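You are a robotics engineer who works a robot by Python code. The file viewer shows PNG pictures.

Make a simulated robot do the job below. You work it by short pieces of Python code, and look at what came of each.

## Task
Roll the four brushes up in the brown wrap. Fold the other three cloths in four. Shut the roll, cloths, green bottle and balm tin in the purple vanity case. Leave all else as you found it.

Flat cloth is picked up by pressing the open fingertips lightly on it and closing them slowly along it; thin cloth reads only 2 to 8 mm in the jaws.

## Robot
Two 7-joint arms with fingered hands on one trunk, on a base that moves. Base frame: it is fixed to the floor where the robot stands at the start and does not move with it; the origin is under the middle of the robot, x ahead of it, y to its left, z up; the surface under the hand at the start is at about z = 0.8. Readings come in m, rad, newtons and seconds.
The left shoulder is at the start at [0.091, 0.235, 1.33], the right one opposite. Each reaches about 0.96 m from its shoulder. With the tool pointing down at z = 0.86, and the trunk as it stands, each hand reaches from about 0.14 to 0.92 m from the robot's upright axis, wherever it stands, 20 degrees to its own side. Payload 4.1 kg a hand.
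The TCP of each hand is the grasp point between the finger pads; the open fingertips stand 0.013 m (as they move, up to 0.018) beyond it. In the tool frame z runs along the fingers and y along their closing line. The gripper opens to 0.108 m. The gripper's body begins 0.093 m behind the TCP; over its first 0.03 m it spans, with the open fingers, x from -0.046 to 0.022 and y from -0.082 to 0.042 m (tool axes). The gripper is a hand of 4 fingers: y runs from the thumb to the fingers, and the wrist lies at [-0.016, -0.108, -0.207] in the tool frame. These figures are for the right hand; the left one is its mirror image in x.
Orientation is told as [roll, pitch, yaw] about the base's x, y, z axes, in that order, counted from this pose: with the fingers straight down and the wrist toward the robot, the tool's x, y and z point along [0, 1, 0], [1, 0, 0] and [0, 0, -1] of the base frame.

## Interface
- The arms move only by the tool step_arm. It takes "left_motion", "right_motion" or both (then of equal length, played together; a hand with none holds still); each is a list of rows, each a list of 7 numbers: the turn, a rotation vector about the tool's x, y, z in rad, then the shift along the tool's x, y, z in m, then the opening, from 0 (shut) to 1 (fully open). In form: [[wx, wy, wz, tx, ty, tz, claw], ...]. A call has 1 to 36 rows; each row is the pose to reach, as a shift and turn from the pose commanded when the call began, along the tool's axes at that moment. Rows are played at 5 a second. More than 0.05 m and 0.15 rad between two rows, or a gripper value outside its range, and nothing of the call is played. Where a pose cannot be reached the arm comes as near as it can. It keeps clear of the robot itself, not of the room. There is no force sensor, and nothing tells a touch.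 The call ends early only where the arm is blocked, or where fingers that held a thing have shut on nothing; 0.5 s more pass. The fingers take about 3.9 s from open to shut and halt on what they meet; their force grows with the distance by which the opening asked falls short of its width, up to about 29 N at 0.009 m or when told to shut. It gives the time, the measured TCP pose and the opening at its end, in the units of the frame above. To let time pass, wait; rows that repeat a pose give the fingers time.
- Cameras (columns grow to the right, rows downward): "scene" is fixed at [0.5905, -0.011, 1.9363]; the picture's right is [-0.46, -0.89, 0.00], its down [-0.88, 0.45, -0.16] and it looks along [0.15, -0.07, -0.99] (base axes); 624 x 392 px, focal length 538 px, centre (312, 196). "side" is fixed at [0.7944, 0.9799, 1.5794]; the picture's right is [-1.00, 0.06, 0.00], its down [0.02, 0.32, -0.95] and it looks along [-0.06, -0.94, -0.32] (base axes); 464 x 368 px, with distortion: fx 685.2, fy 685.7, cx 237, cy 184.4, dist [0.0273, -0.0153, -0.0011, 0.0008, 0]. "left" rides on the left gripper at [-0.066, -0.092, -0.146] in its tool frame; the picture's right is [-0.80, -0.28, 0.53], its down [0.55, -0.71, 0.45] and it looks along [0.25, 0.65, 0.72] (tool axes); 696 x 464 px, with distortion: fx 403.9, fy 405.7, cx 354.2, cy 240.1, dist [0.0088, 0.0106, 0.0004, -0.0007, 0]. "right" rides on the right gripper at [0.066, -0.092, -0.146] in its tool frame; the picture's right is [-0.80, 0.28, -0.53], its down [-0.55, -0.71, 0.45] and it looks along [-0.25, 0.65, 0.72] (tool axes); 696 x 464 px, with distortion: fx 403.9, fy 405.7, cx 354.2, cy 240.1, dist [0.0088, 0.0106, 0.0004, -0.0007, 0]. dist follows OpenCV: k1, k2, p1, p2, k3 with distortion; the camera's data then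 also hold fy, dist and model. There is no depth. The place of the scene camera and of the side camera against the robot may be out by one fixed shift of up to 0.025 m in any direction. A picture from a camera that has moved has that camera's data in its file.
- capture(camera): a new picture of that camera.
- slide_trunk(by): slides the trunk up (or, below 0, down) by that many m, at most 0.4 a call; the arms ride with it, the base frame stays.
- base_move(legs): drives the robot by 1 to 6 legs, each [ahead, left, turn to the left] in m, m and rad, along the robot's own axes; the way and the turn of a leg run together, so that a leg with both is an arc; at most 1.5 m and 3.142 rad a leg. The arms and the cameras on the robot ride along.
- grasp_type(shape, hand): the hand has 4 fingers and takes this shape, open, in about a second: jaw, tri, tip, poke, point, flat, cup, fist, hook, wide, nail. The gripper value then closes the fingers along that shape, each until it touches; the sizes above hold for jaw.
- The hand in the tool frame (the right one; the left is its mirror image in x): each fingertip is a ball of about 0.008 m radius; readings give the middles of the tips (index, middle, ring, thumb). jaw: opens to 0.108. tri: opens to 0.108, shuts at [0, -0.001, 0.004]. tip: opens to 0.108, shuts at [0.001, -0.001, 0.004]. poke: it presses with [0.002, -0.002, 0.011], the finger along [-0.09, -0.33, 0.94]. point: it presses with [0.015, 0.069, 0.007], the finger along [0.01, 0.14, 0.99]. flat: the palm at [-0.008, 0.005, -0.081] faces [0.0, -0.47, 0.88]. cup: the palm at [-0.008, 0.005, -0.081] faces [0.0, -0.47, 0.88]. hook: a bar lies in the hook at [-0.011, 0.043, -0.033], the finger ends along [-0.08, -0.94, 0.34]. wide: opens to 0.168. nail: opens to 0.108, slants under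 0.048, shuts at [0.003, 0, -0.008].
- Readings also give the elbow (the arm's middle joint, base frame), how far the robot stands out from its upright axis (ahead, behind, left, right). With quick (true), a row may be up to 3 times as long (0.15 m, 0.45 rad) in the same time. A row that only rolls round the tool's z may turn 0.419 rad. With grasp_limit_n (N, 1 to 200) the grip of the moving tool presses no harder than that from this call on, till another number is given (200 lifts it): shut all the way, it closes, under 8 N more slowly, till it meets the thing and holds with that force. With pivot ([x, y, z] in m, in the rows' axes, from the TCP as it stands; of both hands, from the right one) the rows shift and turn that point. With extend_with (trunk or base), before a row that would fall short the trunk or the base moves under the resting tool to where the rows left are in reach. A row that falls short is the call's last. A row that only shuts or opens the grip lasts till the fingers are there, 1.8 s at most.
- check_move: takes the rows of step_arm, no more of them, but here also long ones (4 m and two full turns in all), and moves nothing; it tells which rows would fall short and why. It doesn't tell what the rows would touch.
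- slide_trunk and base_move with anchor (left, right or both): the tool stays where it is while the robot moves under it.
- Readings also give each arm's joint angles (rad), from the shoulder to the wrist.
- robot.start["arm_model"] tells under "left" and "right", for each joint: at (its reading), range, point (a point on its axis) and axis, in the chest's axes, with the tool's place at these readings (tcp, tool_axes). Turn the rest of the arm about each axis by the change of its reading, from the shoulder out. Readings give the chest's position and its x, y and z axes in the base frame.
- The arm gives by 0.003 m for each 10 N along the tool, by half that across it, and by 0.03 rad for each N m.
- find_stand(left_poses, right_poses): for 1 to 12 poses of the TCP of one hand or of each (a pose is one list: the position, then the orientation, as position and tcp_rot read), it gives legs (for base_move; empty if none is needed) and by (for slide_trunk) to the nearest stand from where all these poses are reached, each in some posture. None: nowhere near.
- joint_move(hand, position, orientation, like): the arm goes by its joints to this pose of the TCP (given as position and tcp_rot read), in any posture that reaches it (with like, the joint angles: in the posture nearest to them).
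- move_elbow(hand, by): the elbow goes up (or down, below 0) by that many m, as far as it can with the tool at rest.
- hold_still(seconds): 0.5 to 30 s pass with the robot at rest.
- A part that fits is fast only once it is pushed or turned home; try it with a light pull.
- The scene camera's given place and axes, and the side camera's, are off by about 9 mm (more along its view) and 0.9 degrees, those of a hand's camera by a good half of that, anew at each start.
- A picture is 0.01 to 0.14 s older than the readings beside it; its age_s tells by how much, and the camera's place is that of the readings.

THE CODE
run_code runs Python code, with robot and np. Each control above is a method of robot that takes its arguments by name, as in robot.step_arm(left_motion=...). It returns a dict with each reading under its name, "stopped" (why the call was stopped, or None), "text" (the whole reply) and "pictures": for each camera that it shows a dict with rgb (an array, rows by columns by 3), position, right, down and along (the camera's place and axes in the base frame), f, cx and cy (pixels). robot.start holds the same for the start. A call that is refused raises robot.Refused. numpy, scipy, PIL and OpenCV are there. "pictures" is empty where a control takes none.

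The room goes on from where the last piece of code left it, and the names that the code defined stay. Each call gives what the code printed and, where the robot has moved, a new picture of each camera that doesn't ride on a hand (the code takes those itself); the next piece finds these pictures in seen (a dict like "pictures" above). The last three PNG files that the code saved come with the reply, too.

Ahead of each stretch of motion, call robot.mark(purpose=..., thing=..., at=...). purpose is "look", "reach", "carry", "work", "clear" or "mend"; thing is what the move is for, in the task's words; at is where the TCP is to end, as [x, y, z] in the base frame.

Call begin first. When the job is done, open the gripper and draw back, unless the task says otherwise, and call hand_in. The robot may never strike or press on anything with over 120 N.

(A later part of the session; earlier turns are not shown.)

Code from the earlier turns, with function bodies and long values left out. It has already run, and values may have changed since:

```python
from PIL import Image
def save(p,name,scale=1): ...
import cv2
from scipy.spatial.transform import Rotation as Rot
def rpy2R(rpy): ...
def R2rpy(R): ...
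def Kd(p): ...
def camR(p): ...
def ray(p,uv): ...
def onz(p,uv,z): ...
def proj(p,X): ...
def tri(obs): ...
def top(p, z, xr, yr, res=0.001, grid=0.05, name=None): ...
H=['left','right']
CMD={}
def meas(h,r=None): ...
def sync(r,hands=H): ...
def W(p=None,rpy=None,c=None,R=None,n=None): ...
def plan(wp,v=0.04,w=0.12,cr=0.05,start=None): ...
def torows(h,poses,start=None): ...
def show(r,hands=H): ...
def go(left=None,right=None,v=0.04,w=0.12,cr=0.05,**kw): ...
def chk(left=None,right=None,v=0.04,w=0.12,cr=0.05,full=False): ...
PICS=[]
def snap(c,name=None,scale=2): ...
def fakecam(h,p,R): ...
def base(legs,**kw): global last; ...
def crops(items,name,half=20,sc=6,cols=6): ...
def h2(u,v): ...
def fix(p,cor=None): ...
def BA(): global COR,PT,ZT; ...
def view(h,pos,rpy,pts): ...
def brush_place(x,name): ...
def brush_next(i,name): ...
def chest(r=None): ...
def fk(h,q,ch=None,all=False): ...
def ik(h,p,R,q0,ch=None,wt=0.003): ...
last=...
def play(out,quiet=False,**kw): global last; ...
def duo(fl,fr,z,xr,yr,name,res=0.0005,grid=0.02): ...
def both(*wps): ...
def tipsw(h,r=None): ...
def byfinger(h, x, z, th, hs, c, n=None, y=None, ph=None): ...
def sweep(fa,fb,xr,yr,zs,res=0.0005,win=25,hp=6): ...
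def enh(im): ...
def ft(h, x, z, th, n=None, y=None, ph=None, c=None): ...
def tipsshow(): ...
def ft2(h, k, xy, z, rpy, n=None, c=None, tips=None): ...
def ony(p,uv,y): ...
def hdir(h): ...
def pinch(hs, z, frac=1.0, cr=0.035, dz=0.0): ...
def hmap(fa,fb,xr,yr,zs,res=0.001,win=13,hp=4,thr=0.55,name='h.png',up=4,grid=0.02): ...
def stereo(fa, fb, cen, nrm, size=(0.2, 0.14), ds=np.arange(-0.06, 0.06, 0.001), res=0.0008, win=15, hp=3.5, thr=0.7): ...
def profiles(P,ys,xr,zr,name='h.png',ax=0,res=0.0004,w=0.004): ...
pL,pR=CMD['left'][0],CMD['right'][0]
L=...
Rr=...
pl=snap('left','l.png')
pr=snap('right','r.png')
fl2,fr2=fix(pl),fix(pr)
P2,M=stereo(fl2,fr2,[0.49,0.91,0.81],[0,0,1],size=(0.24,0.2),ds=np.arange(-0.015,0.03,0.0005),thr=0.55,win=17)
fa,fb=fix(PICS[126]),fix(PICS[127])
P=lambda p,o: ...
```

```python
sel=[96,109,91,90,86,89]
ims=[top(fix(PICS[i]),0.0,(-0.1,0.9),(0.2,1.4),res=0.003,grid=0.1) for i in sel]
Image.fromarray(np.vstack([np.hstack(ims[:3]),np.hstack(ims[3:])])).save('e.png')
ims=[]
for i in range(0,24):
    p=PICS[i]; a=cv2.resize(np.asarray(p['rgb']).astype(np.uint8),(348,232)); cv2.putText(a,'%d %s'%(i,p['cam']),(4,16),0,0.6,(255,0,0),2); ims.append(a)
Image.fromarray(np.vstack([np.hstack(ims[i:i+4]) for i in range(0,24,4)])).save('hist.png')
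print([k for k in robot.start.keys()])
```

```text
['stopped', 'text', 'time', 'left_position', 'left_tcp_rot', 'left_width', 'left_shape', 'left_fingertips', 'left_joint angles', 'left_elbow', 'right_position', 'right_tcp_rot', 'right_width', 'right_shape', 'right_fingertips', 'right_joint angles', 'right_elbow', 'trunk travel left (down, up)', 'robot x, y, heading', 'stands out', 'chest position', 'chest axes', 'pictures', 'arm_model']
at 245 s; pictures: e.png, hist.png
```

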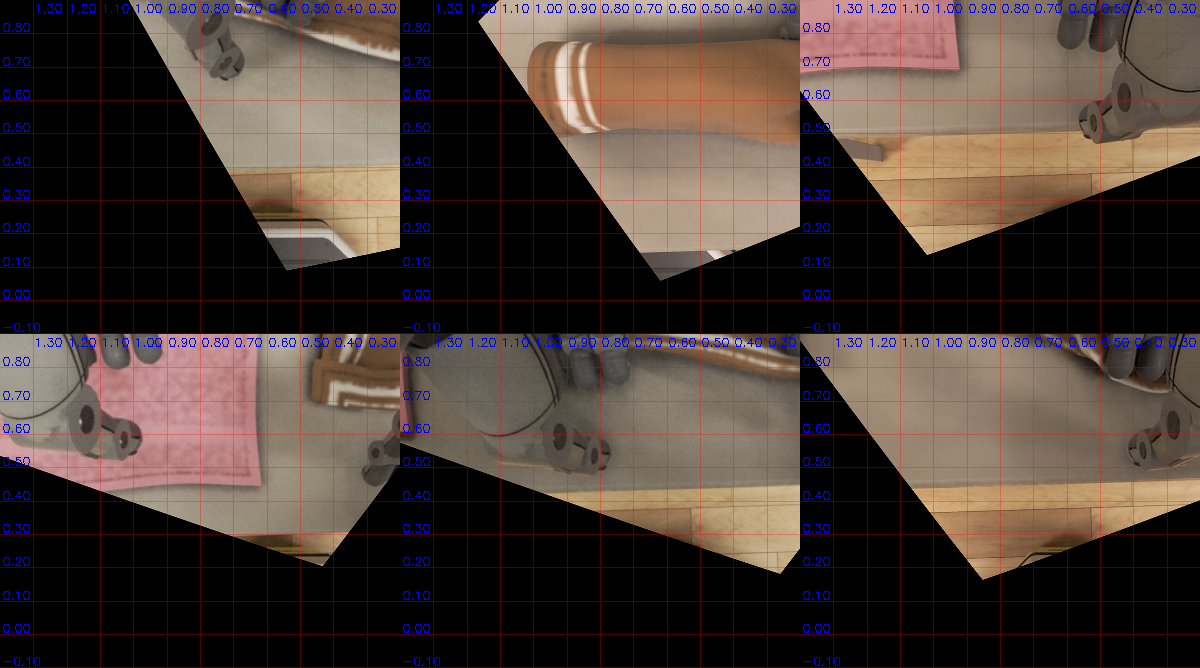

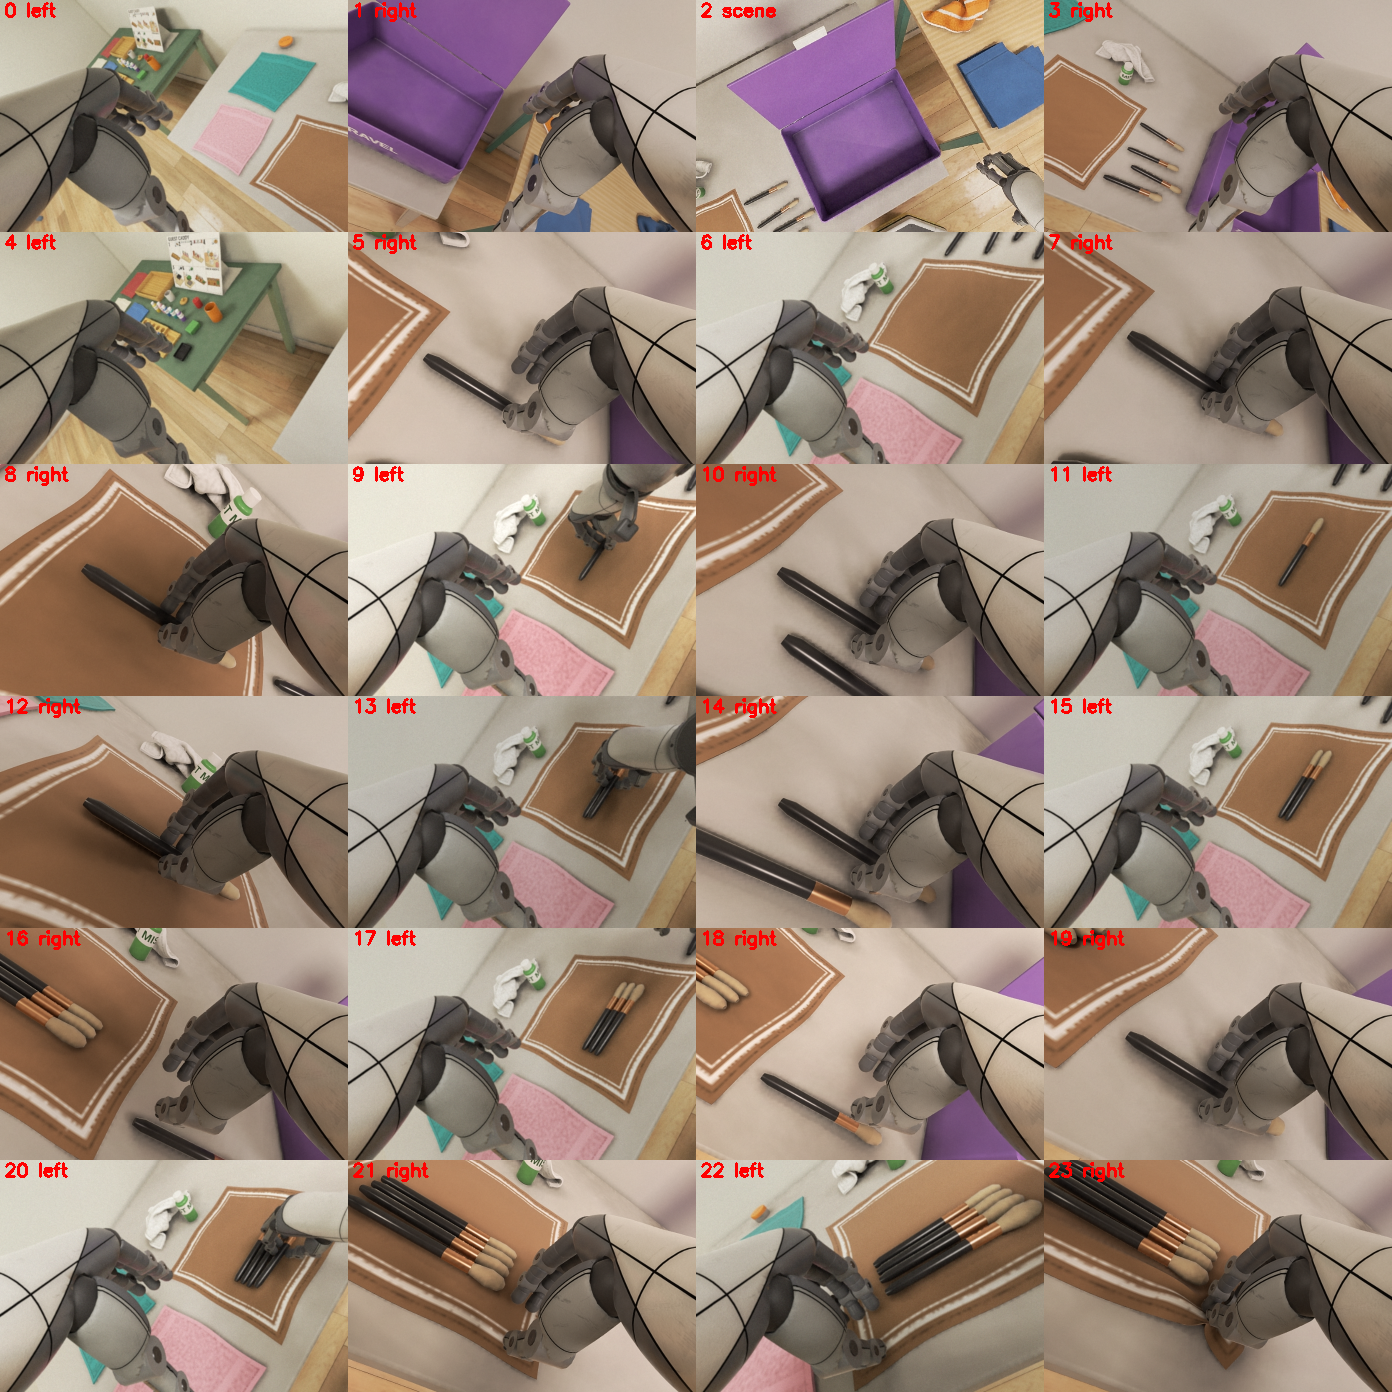

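```python
for dx in (0.10,0.12):
    r=chk(left=[W([0.70-dx,1.01,0.9],[-0.08,-0.1,0]),W([0.972-dx,1.012,0.812],[-0.08,0.04,-0.03])],right=[W([0.70-dx,0.82,0.9],[0.08,-0.1,0]),W([0.955-dx,0.835,0.812],[0.08,0.04,-0.07])])
def Ry(h,yaw,pitch,roll=0.08):
    return rpy2R([roll*(1 if h=='right' else -1),pitch,yaw])
dx=0.11
r=chk(left=[W([0.8-dx,0.95,0.9],R=Ry('left',-0.8,0)),W([0.8-dx,0.84,0.815],R=Ry('left',-1.62,0.1)),W([0.8-dx,0.93,0.9],R=Ry('left',-1.62,-0.2)),W([0.8-dx,1.02,0.835],R=Ry('left',-1.62,-0.5)),W([0.6-dx,0.9,0.9],R=Ry('left',-1.55,0)),W([0.516-dx,0.81,0.815],R=Ry('left',-1.52,0.1)),W([0.5-dx,0.9,0.9],R=Ry('left',-1.48,-0.2)),W([0.485-dx,0.99,0.835],R=Ry('left',-1.42,-0.5))],right=[W([0.6-dx,0.55,0.92])]*8)
```

```text
13 rows: every row is in reach
left fingertips at the last pose, as now bent (base frame): [[0.894, 1.002, 0.809], [0.895, 1.02, 0.807], [0.896, 1.038, 0.81], [0.849, 1.013, 0.811]]
right fingertips at the last pose, as now bent (base frame): [[0.877, 0.84, 0.808], [0.877, 0.823, 0.807], [0.876, 0.805, 0.81], [0.832, 0.835, 0.81]]
13 rows: every row is in reach
left fingertips at the last pose, as now bent (base frame): [[0.874, 1.002, 0.809], [0.875, 1.02, 0.807], [0.876, 1.038, 0.81], [0.829, 1.013, 0.811]]
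right fingertips at the last pose, as now bent (base frame): [[0.857, 0.841, 0.808], [0.857, 0.823, 0.807], [0.856, 0.805, 0.81], [0.812, 0.835, 0.81]]
43 rows: every row is in reach
left fingertips at the last pose, as now bent (base frame): [[0.37, 0.967, 0.843], [0.388, 0.968, 0.842], [0.405, 0.972, 0.844], [0.373, 1.008, 0.821]]
right fingertips at the last pose, as now bent (base frame): [[0.51, 0.559, 0.924], [0.513, 0.542, 0.924], [0.514, 0.524, 0.926], [0.469, 0.546, 0.909]]
at 245 s; pictures: scene, side
```

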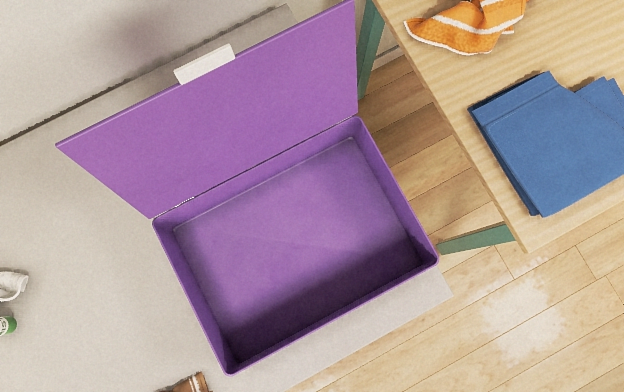

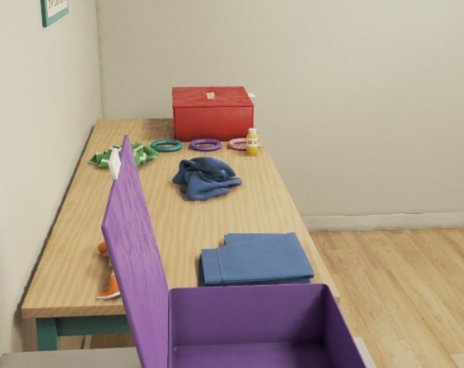

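```python
robot.mark(purpose='reach',thing='teal cloth',at=[0.955,0.833,0.815])
r=base([[0.11,0.0,0.0]])
oL=[-0.08,0.04,-0.02]; oR=[0.08,0.04,-0.07]
L=[W([0.86,1.011,0.885],[-0.08,-0.03,0],c=0.37),W([0.966,1.015,0.848],oL,c=0.37,n=4)]
Rr=[W([0.85,0.828,0.885],[0.08,-0.03,-0.03],c=0.37),W([0.953,0.834,0.848],oR,c=0.37,n=4)]
r=chk(left=L,right=Rr)
go(left=L,right=Rr,quiet=True); tipsshow()
pl=snap('left','l.png'); pr=snap('right','r.png')
fl2,fr2=fix(pl),fix(pr)
duo(fl2,fr2,0.8048,(0.86,1.08),(0.76,1.10),'e.png')
```

```text
left p [0.5453 0.9981 0.8853] rpy [-0.063, -0.354, 0.103] w 0.0308 | err [0. 0. 0.] 0.000 elbow [0.349, 1.342, 1.02] q [0.286, 0.714, -1.557, 2.285, -0.716, -1.663, 1.71]
right p [0.5647 0.8062 0.8852] rpy [0.061, -0.351, 0.092] w 0.03 | err [0. 0. 0.] 0.000 elbow [0.279, 0.454, 0.981] q [0.07, 0.588, -1.253, 2.239, -0.702, -1.33, 1.333]
t 246.6 stopped None base [0.1724, 0.8791, -0.002] chest [0.1722, 0.8798, 1.3142]
13 rows: every row is in reach
left fingertips at the last pose, as now bent (base frame): [[0.988, 1.007, 0.843], [0.989, 1.025, 0.842], [0.99, 1.042, 0.845], [0.943, 1.017, 0.846]]
right fingertips at the last pose, as now bent (base frame): [[0.976, 0.841, 0.844], [0.976, 0.823, 0.842], [0.975, 0.806, 0.845], [0.93, 0.835, 0.846]]
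left [[0.9931, 1.0065, 0.8437], [0.9939, 1.0252, 0.8427], [0.9952, 1.0429, 0.8449], [0.9393, 1.0185, 0.846]] dz 0.0001
right [[0.9811, 0.8424, 0.8438], [0.9794, 0.8241, 0.8421], [0.979, 0.8053, 0.8433], [0.9246, 0.834, 0.846]] dz 0.0001
pic 137 left
pic 138 right
at 250 s; pictures: scene, side, l.png, r.png, e.png
```

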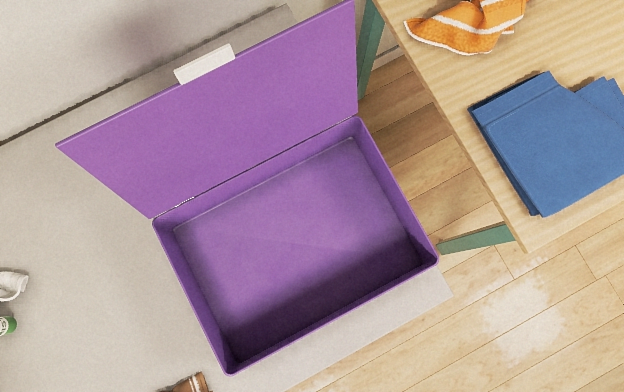

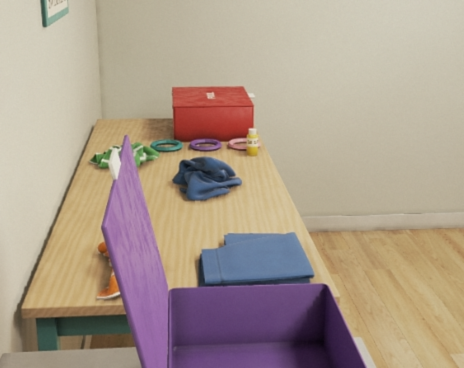

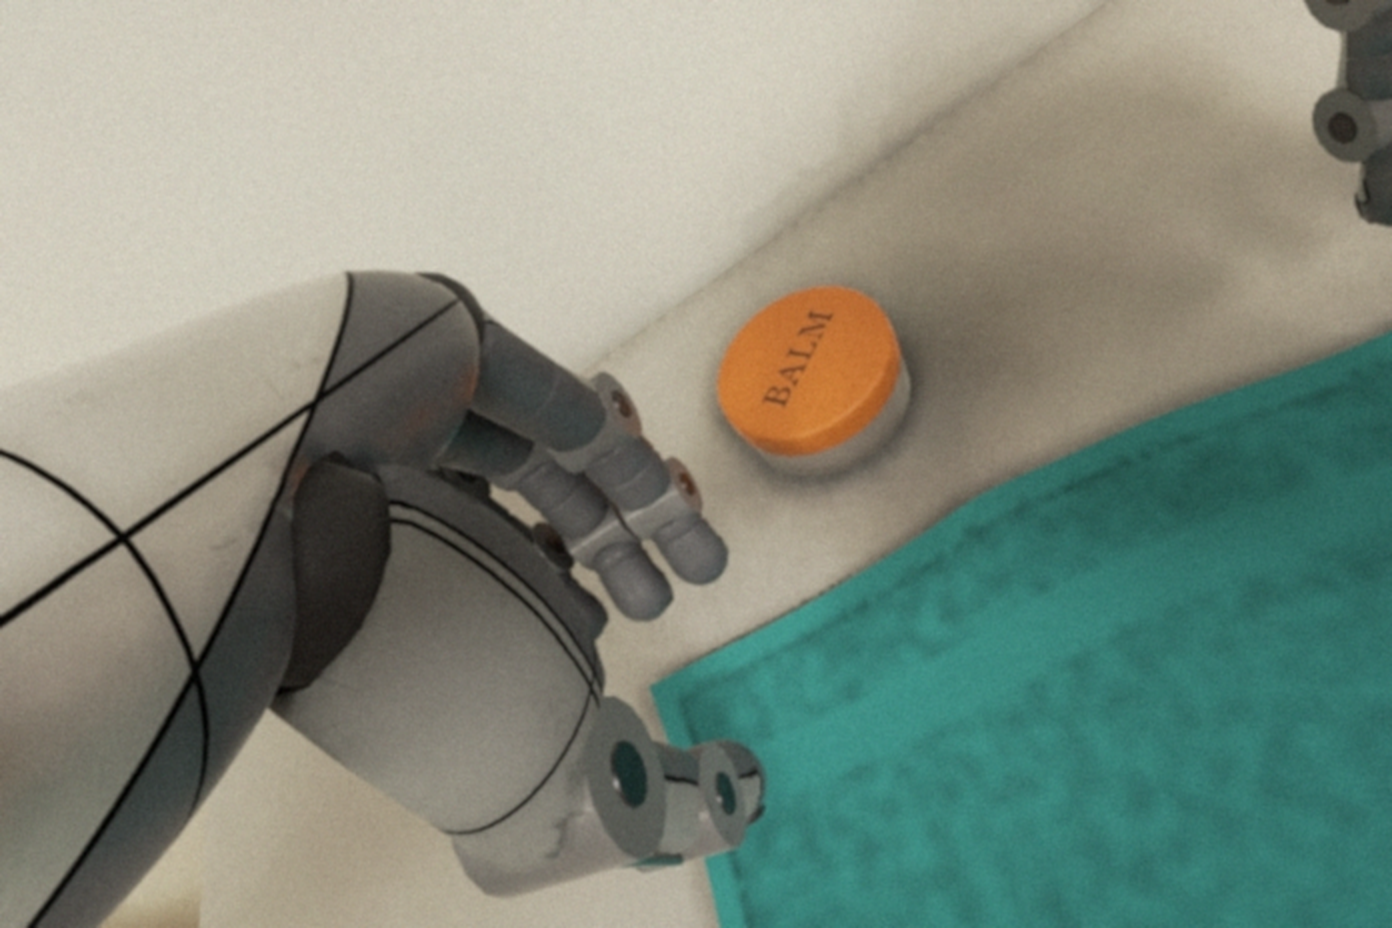

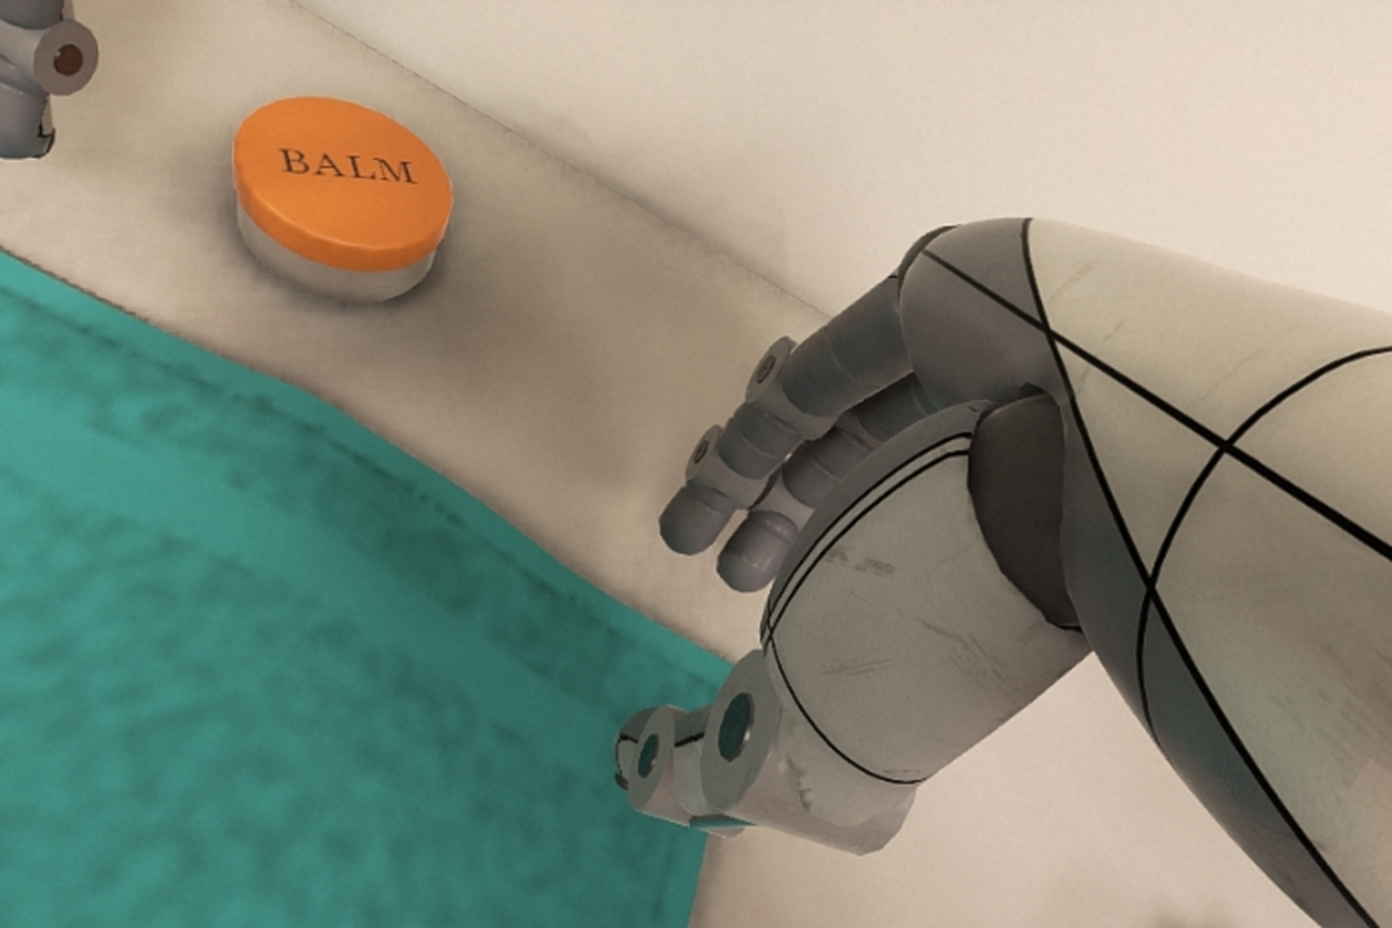

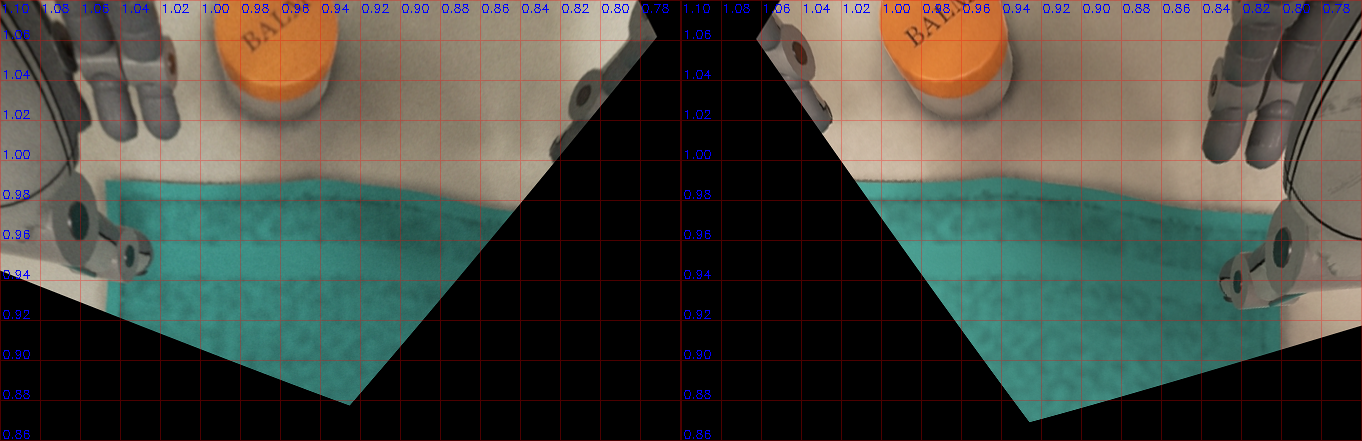

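```python
TIN=tri([(fl2,h2(797,358)),(fr2,h2(347,166))]); print('tin',TIN)
go(left=[W([0.971,1.015,0.823],n=3),W([0.971,1.015,0.8126],n=2)],right=[W([0.957,0.834,0.823],n=3),W([0.957,0.834,0.8131],n=2)],quiet=True); tipsshow()
def shut(hs,back=0.28,c1=0.09,c2=0.02,lim=15,dth=0.0,dz=0.0):
    wp={}
    for h in hs:
        p,R_,c=CMD[h]; q=p-hdir(h)*0.054*back+[0,0,dz]
        ax=np.cross([0,0,1],hdir(h)); R2=Rot.from_rotvec(ax*dth).as_matrix()@R_
        wp[h]=[W(q,R=R2,c=c1),W(q-hdir(h)*0.002,c=c2,n=3)]
    go(**wp,cr=0.035,quiet=True,grasp_limit_n=lim); tipsshow(); print({h:last[h+'_width'] for h in hs})
shut(H,dth=0.05)
pl=snap('left','l.png'); pr=snap('right','r.png')
```

```text
tin (array([1.0478, 0.9621, 0.8277]), [0.0003190189549580367, 0.0003190189549581177])
left [[0.9987, 1.0056, 0.8099], [0.9998, 1.0236, 0.8092], [1.0009, 1.0419, 0.8111], [0.9449, 1.0176, 0.8122]] dz 0.0017
right [[0.986, 0.8424, 0.8102], [0.9843, 0.8241, 0.8085], [0.984, 0.8053, 0.8097], [0.9295, 0.834, 0.8122]] dz 0.0013
left [[0.9683, 1.0065, 0.8096], [0.9688, 1.0241, 0.8083], [0.9648, 1.0433, 0.8118], [0.9501, 1.0139, 0.8137]] dz 0.0015
right [[0.9537, 0.8443, 0.8091], [0.9515, 0.8251, 0.8085], [0.9481, 0.8082, 0.8099], [0.9377, 0.8379, 0.8143]] dz 0.0003
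{'left': 0.0106, 'right': 0.0103}
pic 139 left
pic 140 right
at 254 s; pictures: scene, side, l.png, r.png
```

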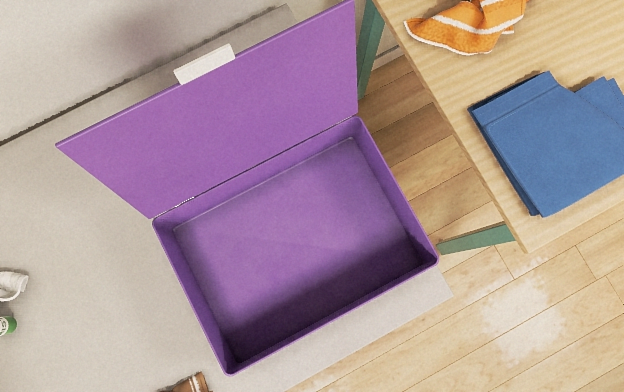

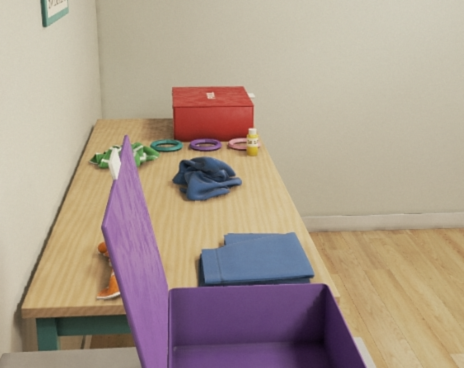

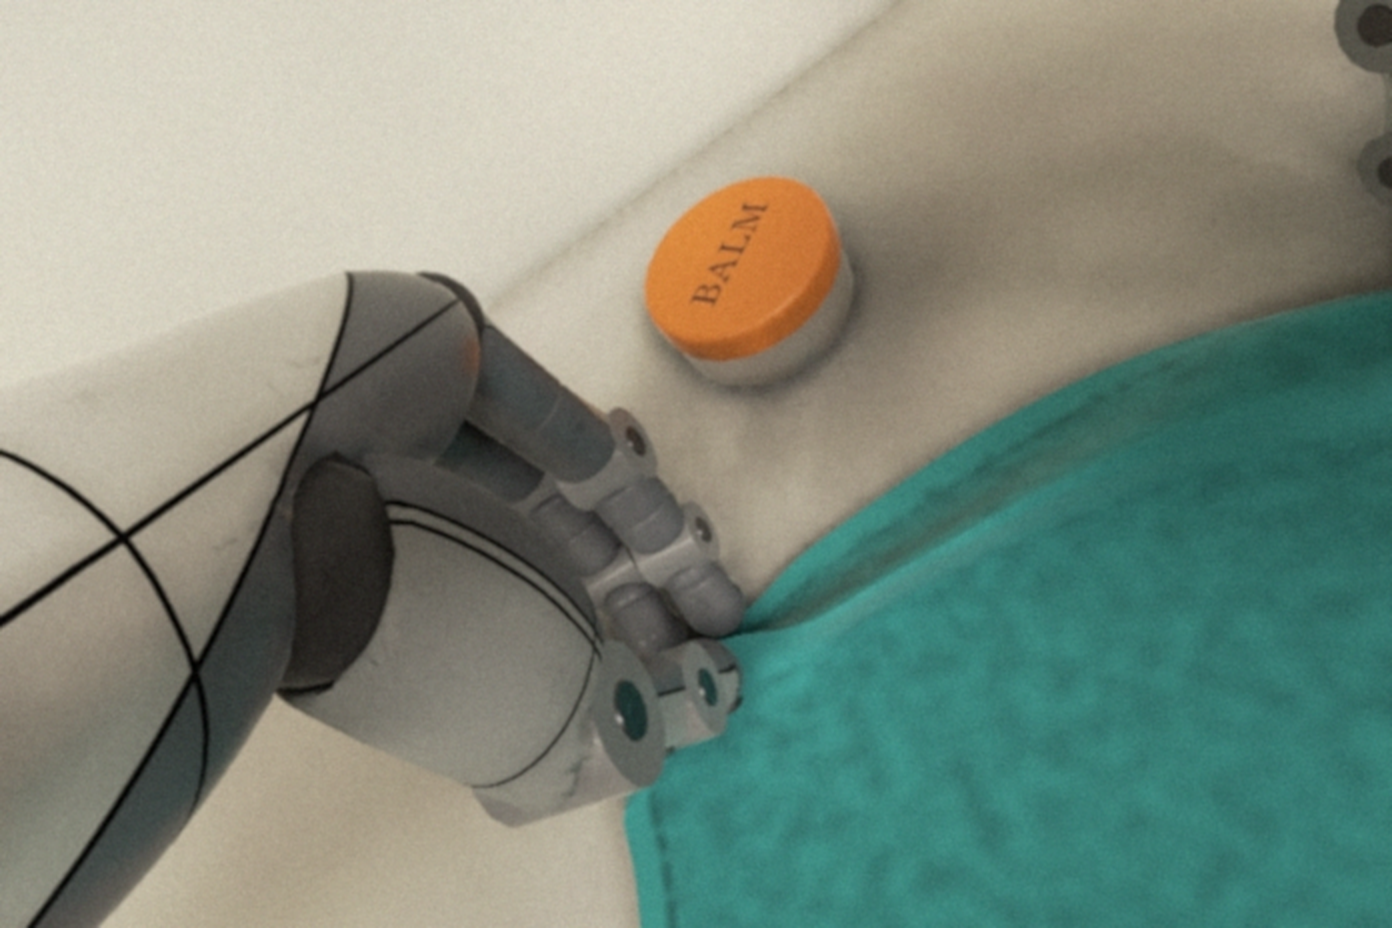

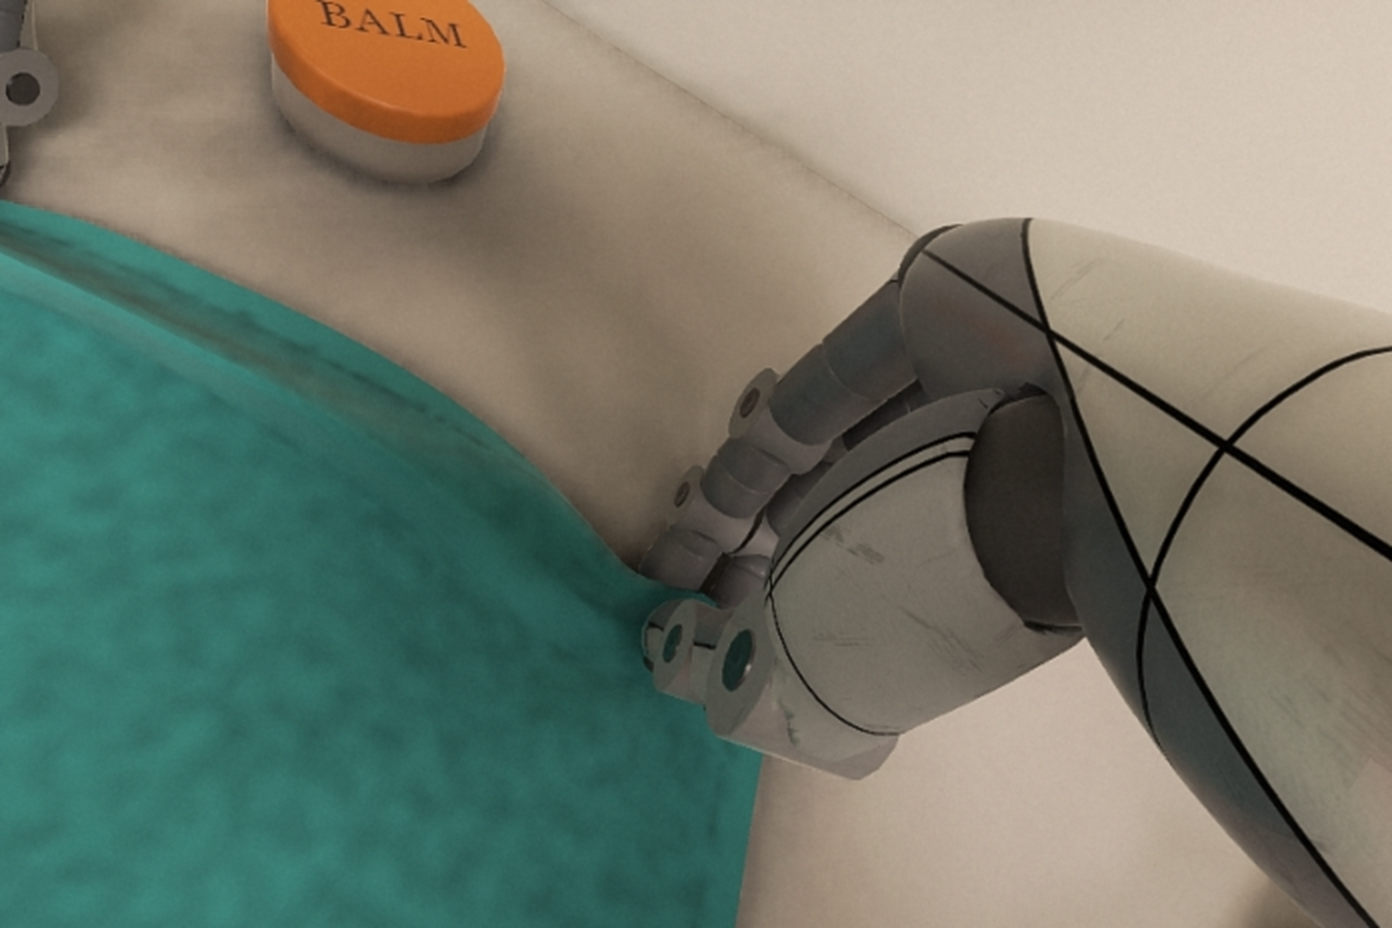

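```python
robot.mark(purpose='work',thing='teal cloth',at=[0.935,0.835,0.84])
go(left=[W(CMD['left'][0]+[-0.006,0,0.028],c=0.0,n=4)],right=[W(CMD['right'][0]+[-0.006,0,0.028],c=0.0,n=4)],quiet=True); tipsshow(); print({h:last[h+'_width'] for h in H})
pl=snap('left','l.png'); pr=snap('right','r.png')
```

```text
left [[0.96, 1.0062, 0.8361], [0.9598, 1.0249, 0.8348], [0.9562, 1.042, 0.8377], [0.9444, 1.0138, 0.8394]] dz -0.0005
right [[0.9463, 0.843, 0.8369], [0.9444, 0.825, 0.8355], [0.9398, 0.8085, 0.8363], [0.9301, 0.838, 0.8397]] dz -0.0005
{'left': 0.0068, 'right': 0.0072}
pic 141 left
pic 142 right
at 256 s; pictures: scene, side, l.png, r.png
```

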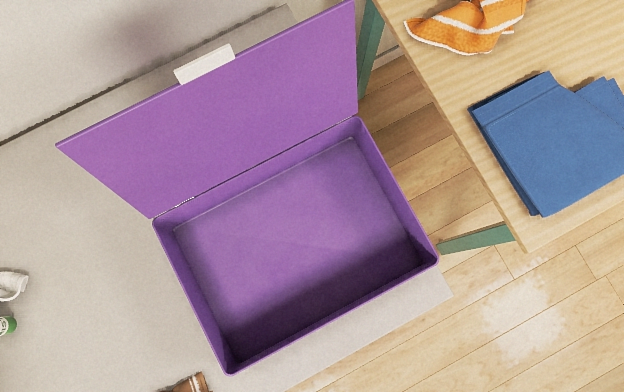

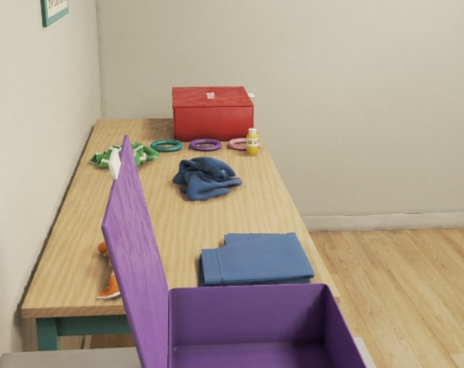

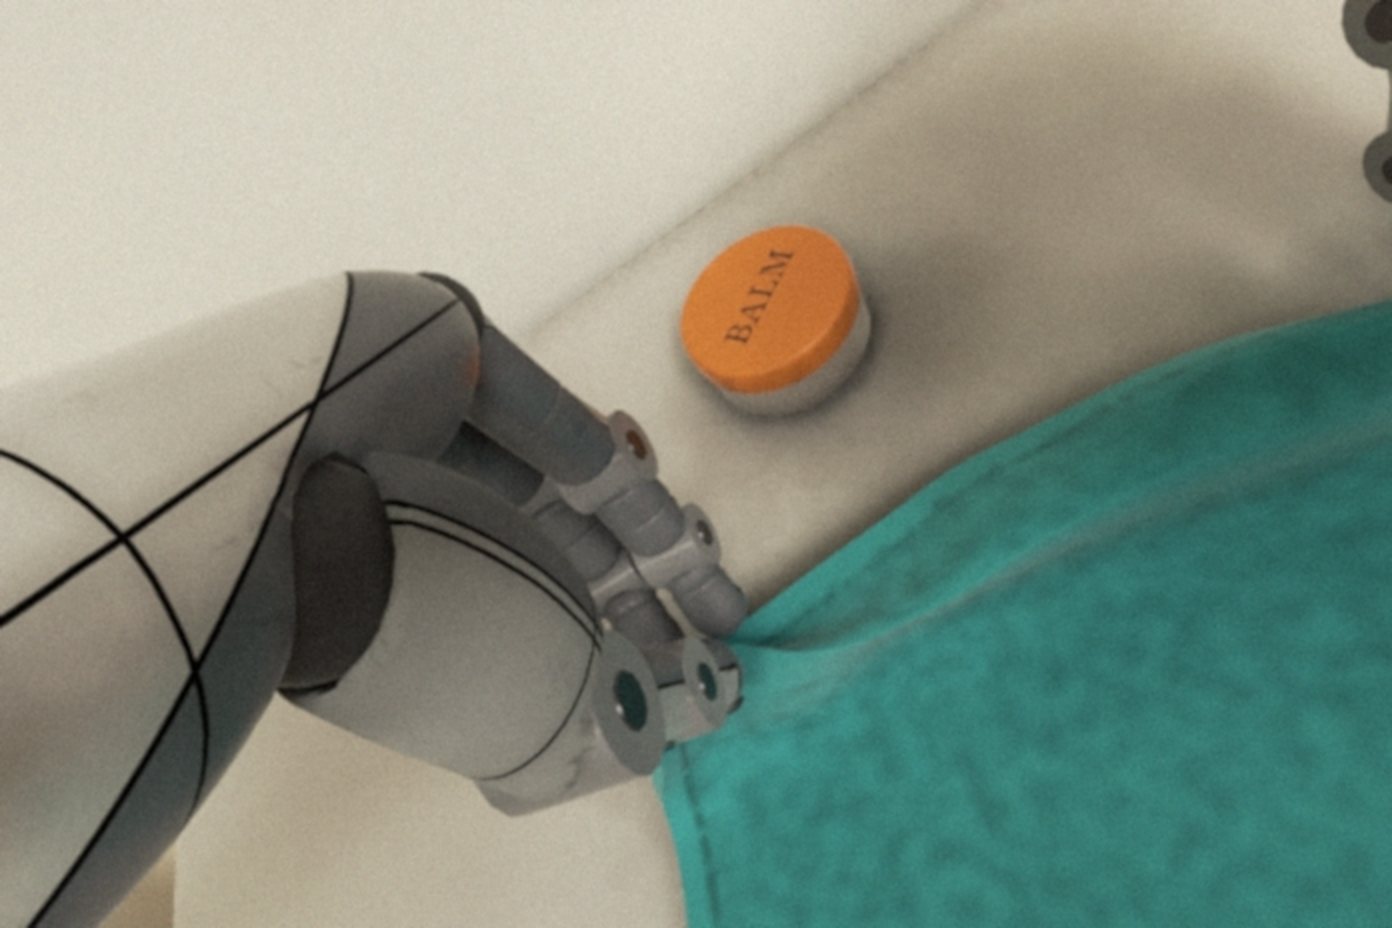

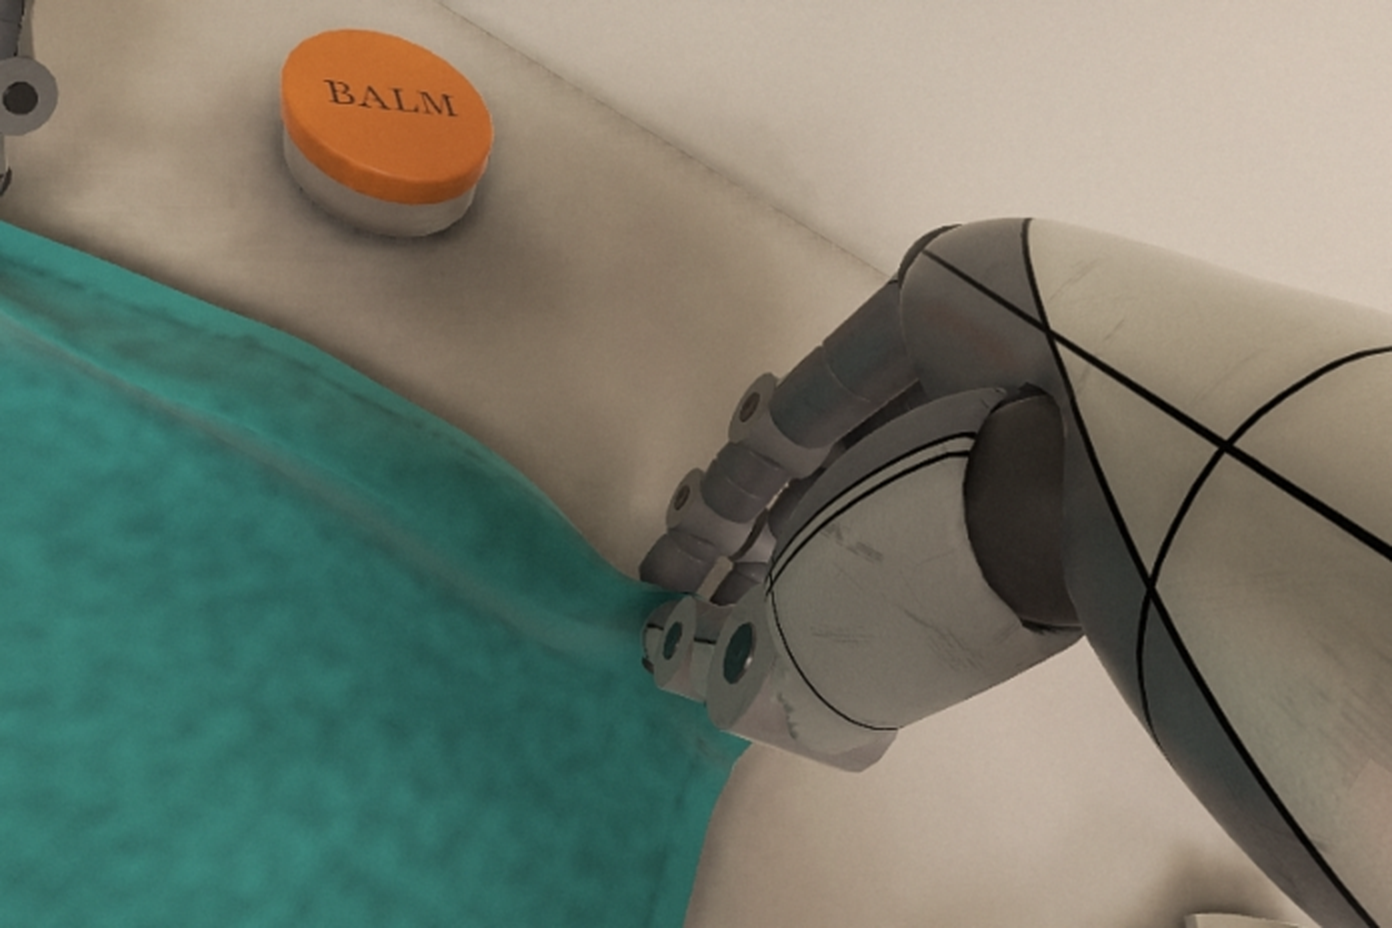

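```python
robot.mark(purpose='work',thing='teal cloth',at=[0.795,0.849,0.868])
L=[W([0.925,1.018,0.866],[-0.08,0.0,-0.03],n=2),W([0.868,1.024,0.886],[-0.08,-0.18,-0.05],n=3),W([0.812,1.030,0.866],[-0.08,-0.38,-0.06],n=4)]
Rr=[W([0.910,0.838,0.866],[0.08,0.0,-0.07],n=2),W([0.852,0.843,0.886],[0.08,-0.18,-0.07],n=3),W([0.796,0.848,0.866],[0.08,-0.38,-0.07],n=4)]
go(left=L,right=Rr,quiet=True); tipsshow(); print({h:last[h+'_width'] for h in H})
pl=snap('left','l.png'); pr=snap('right','r.png')
fl2,fr2=fix(pl),fix(pr)
duo(fl2,fr2,0.8048,(0.68,0.92),(0.77,1.11),'e.png')
```

```text
left [[0.8233, 1.0215, 0.866], [0.8244, 1.0391, 0.8653], [0.8197, 1.0575, 0.8657], [0.8083, 1.0281, 0.8631]] dz -0.0005
right [[0.81, 0.856, 0.8657], [0.8074, 0.8386, 0.8648], [0.8023, 0.8213, 0.8652], [0.794, 0.8513, 0.864]] dz -0.0002
{'left': 0.0049, 'right': 0.0065}
pic 143 left
pic 144 right
at 259 s; pictures: scene, side, l.png, r.png, e.png
```

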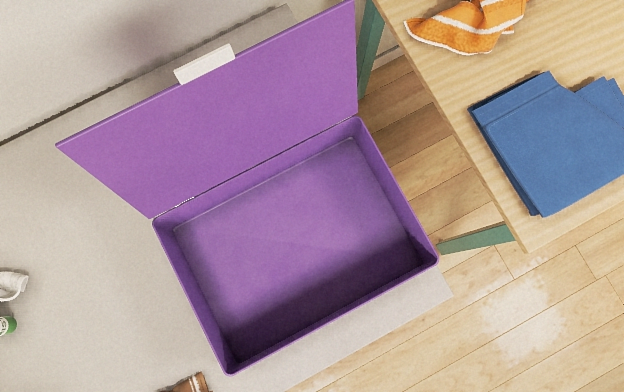

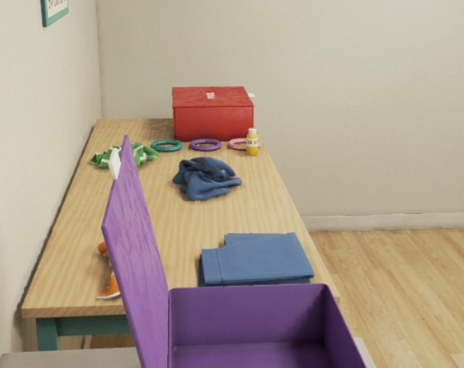

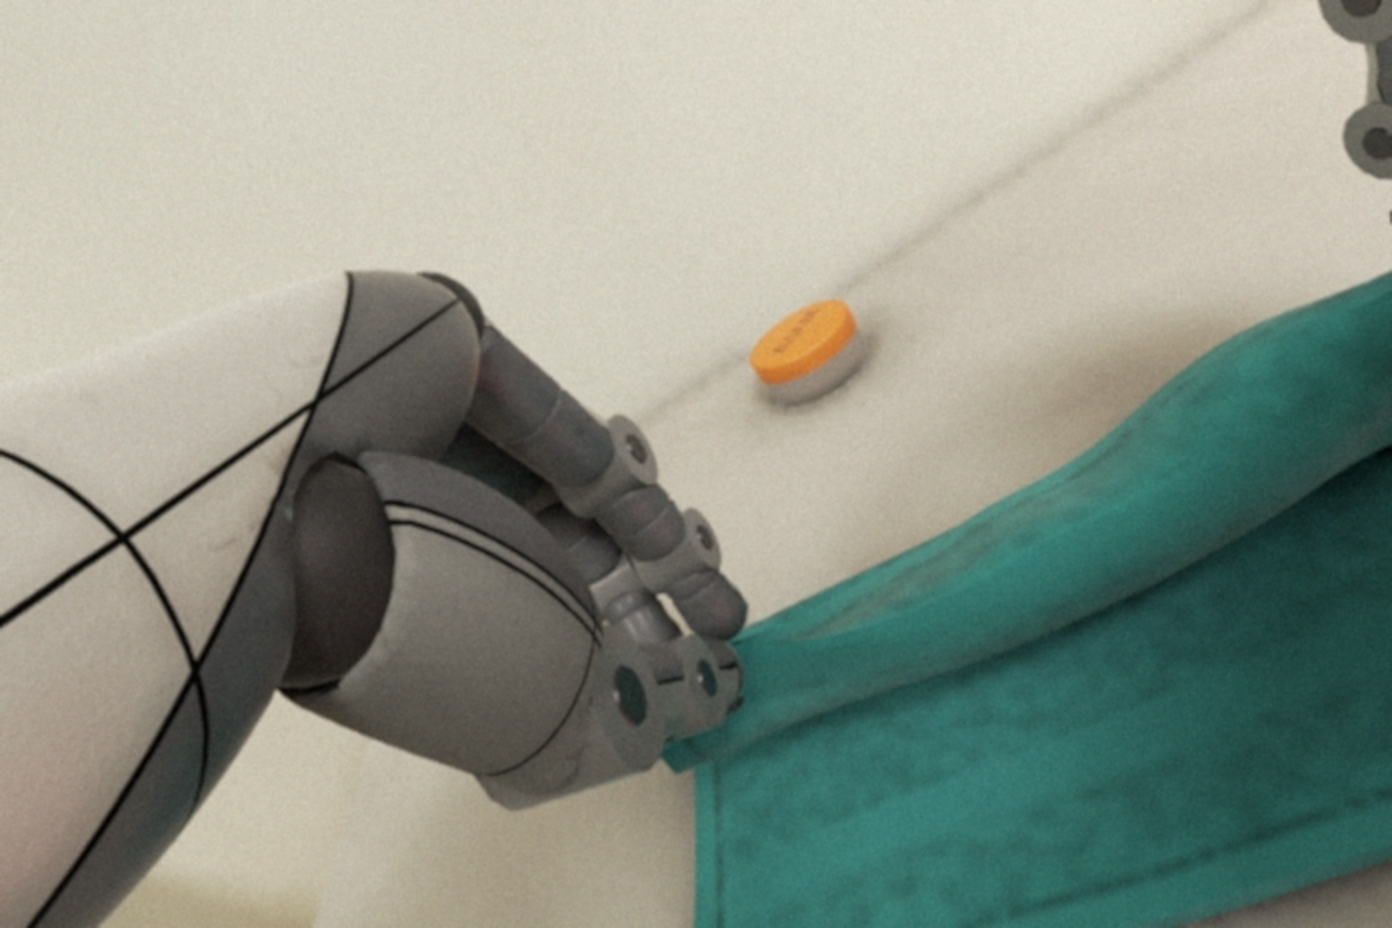

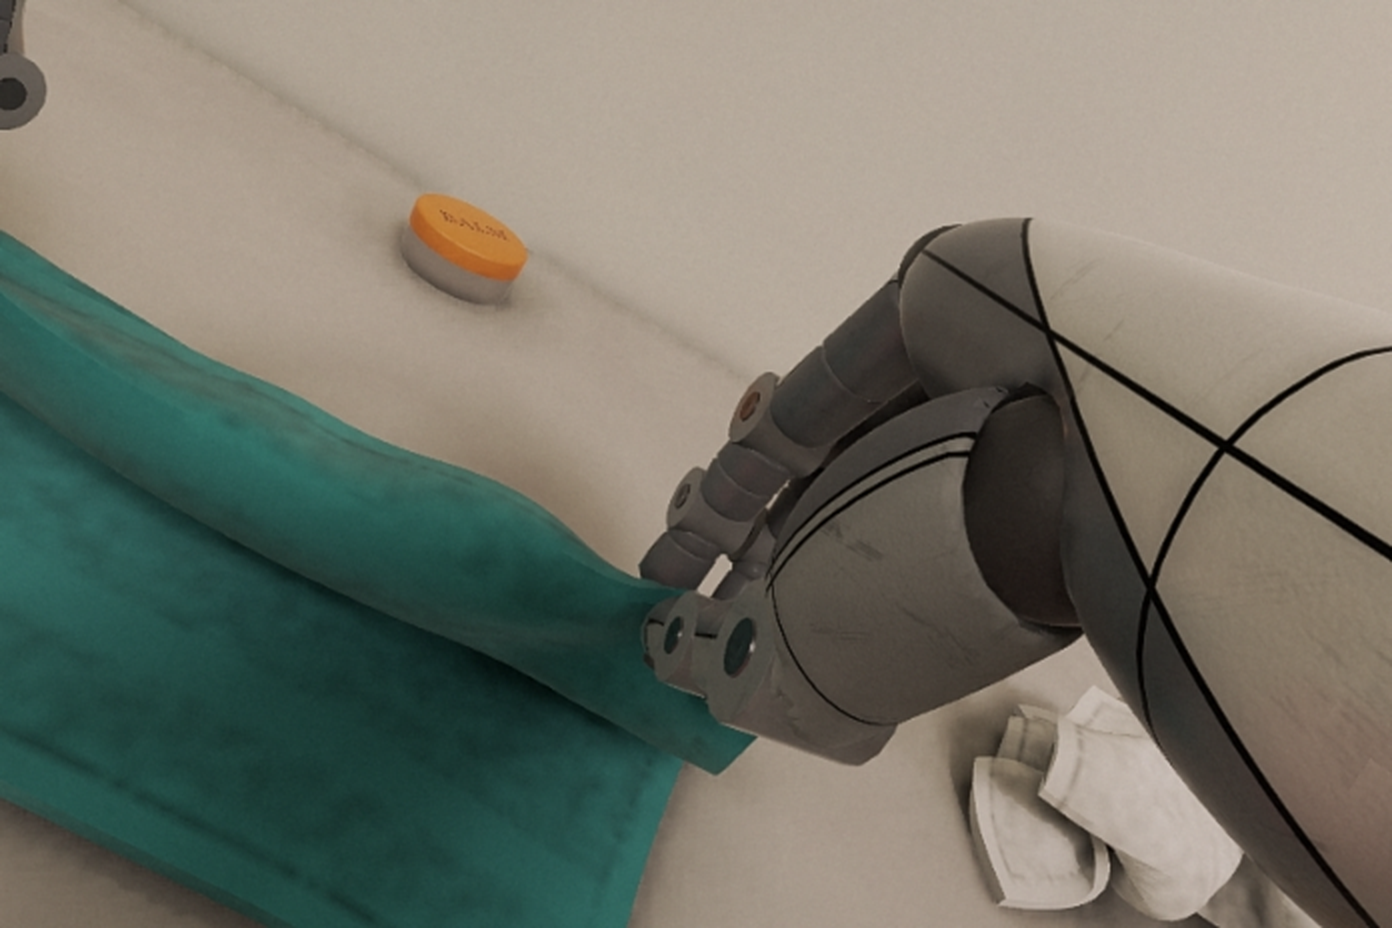

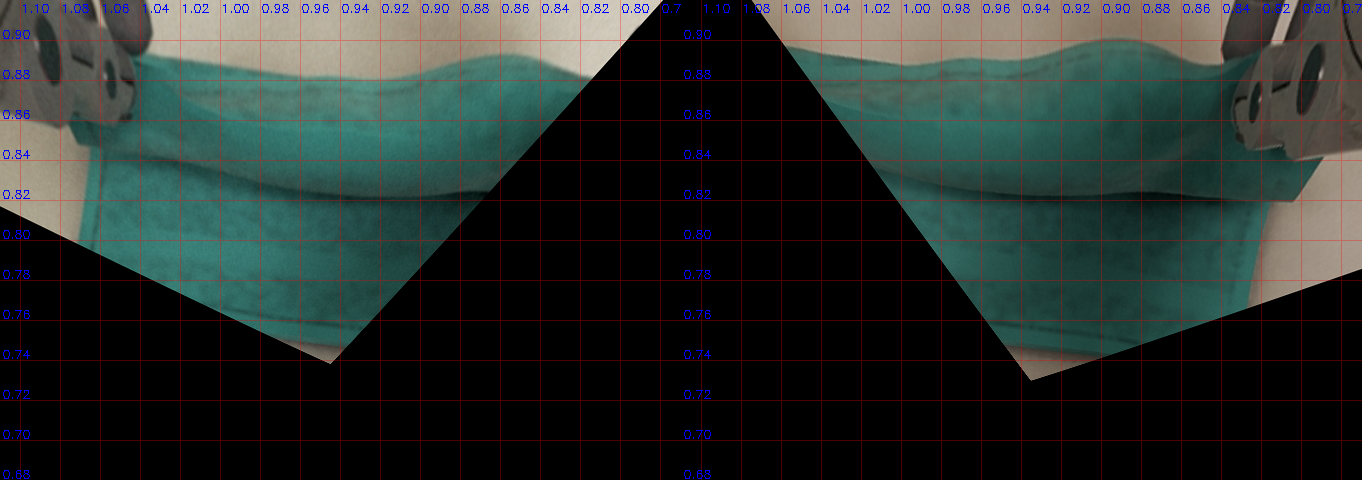

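```python
P1,M=stereo(fl2,fr2,[0.80,0.94,0.84],[-0.8,0,0.6],thr=0.55)
P2,M=stereo(fl2,fr2,[0.80,0.94,0.82],[0,0,1],ds=np.arange(-0.025,0.08,0.001),thr=0.55)
profiles(np.vstack([P1,P2]),[0.99,0.97,0.95,0.93,0.91,0.89],(0.72,0.90),(0.79,0.90))
```

```text
at 259 s; pictures: h.png
```

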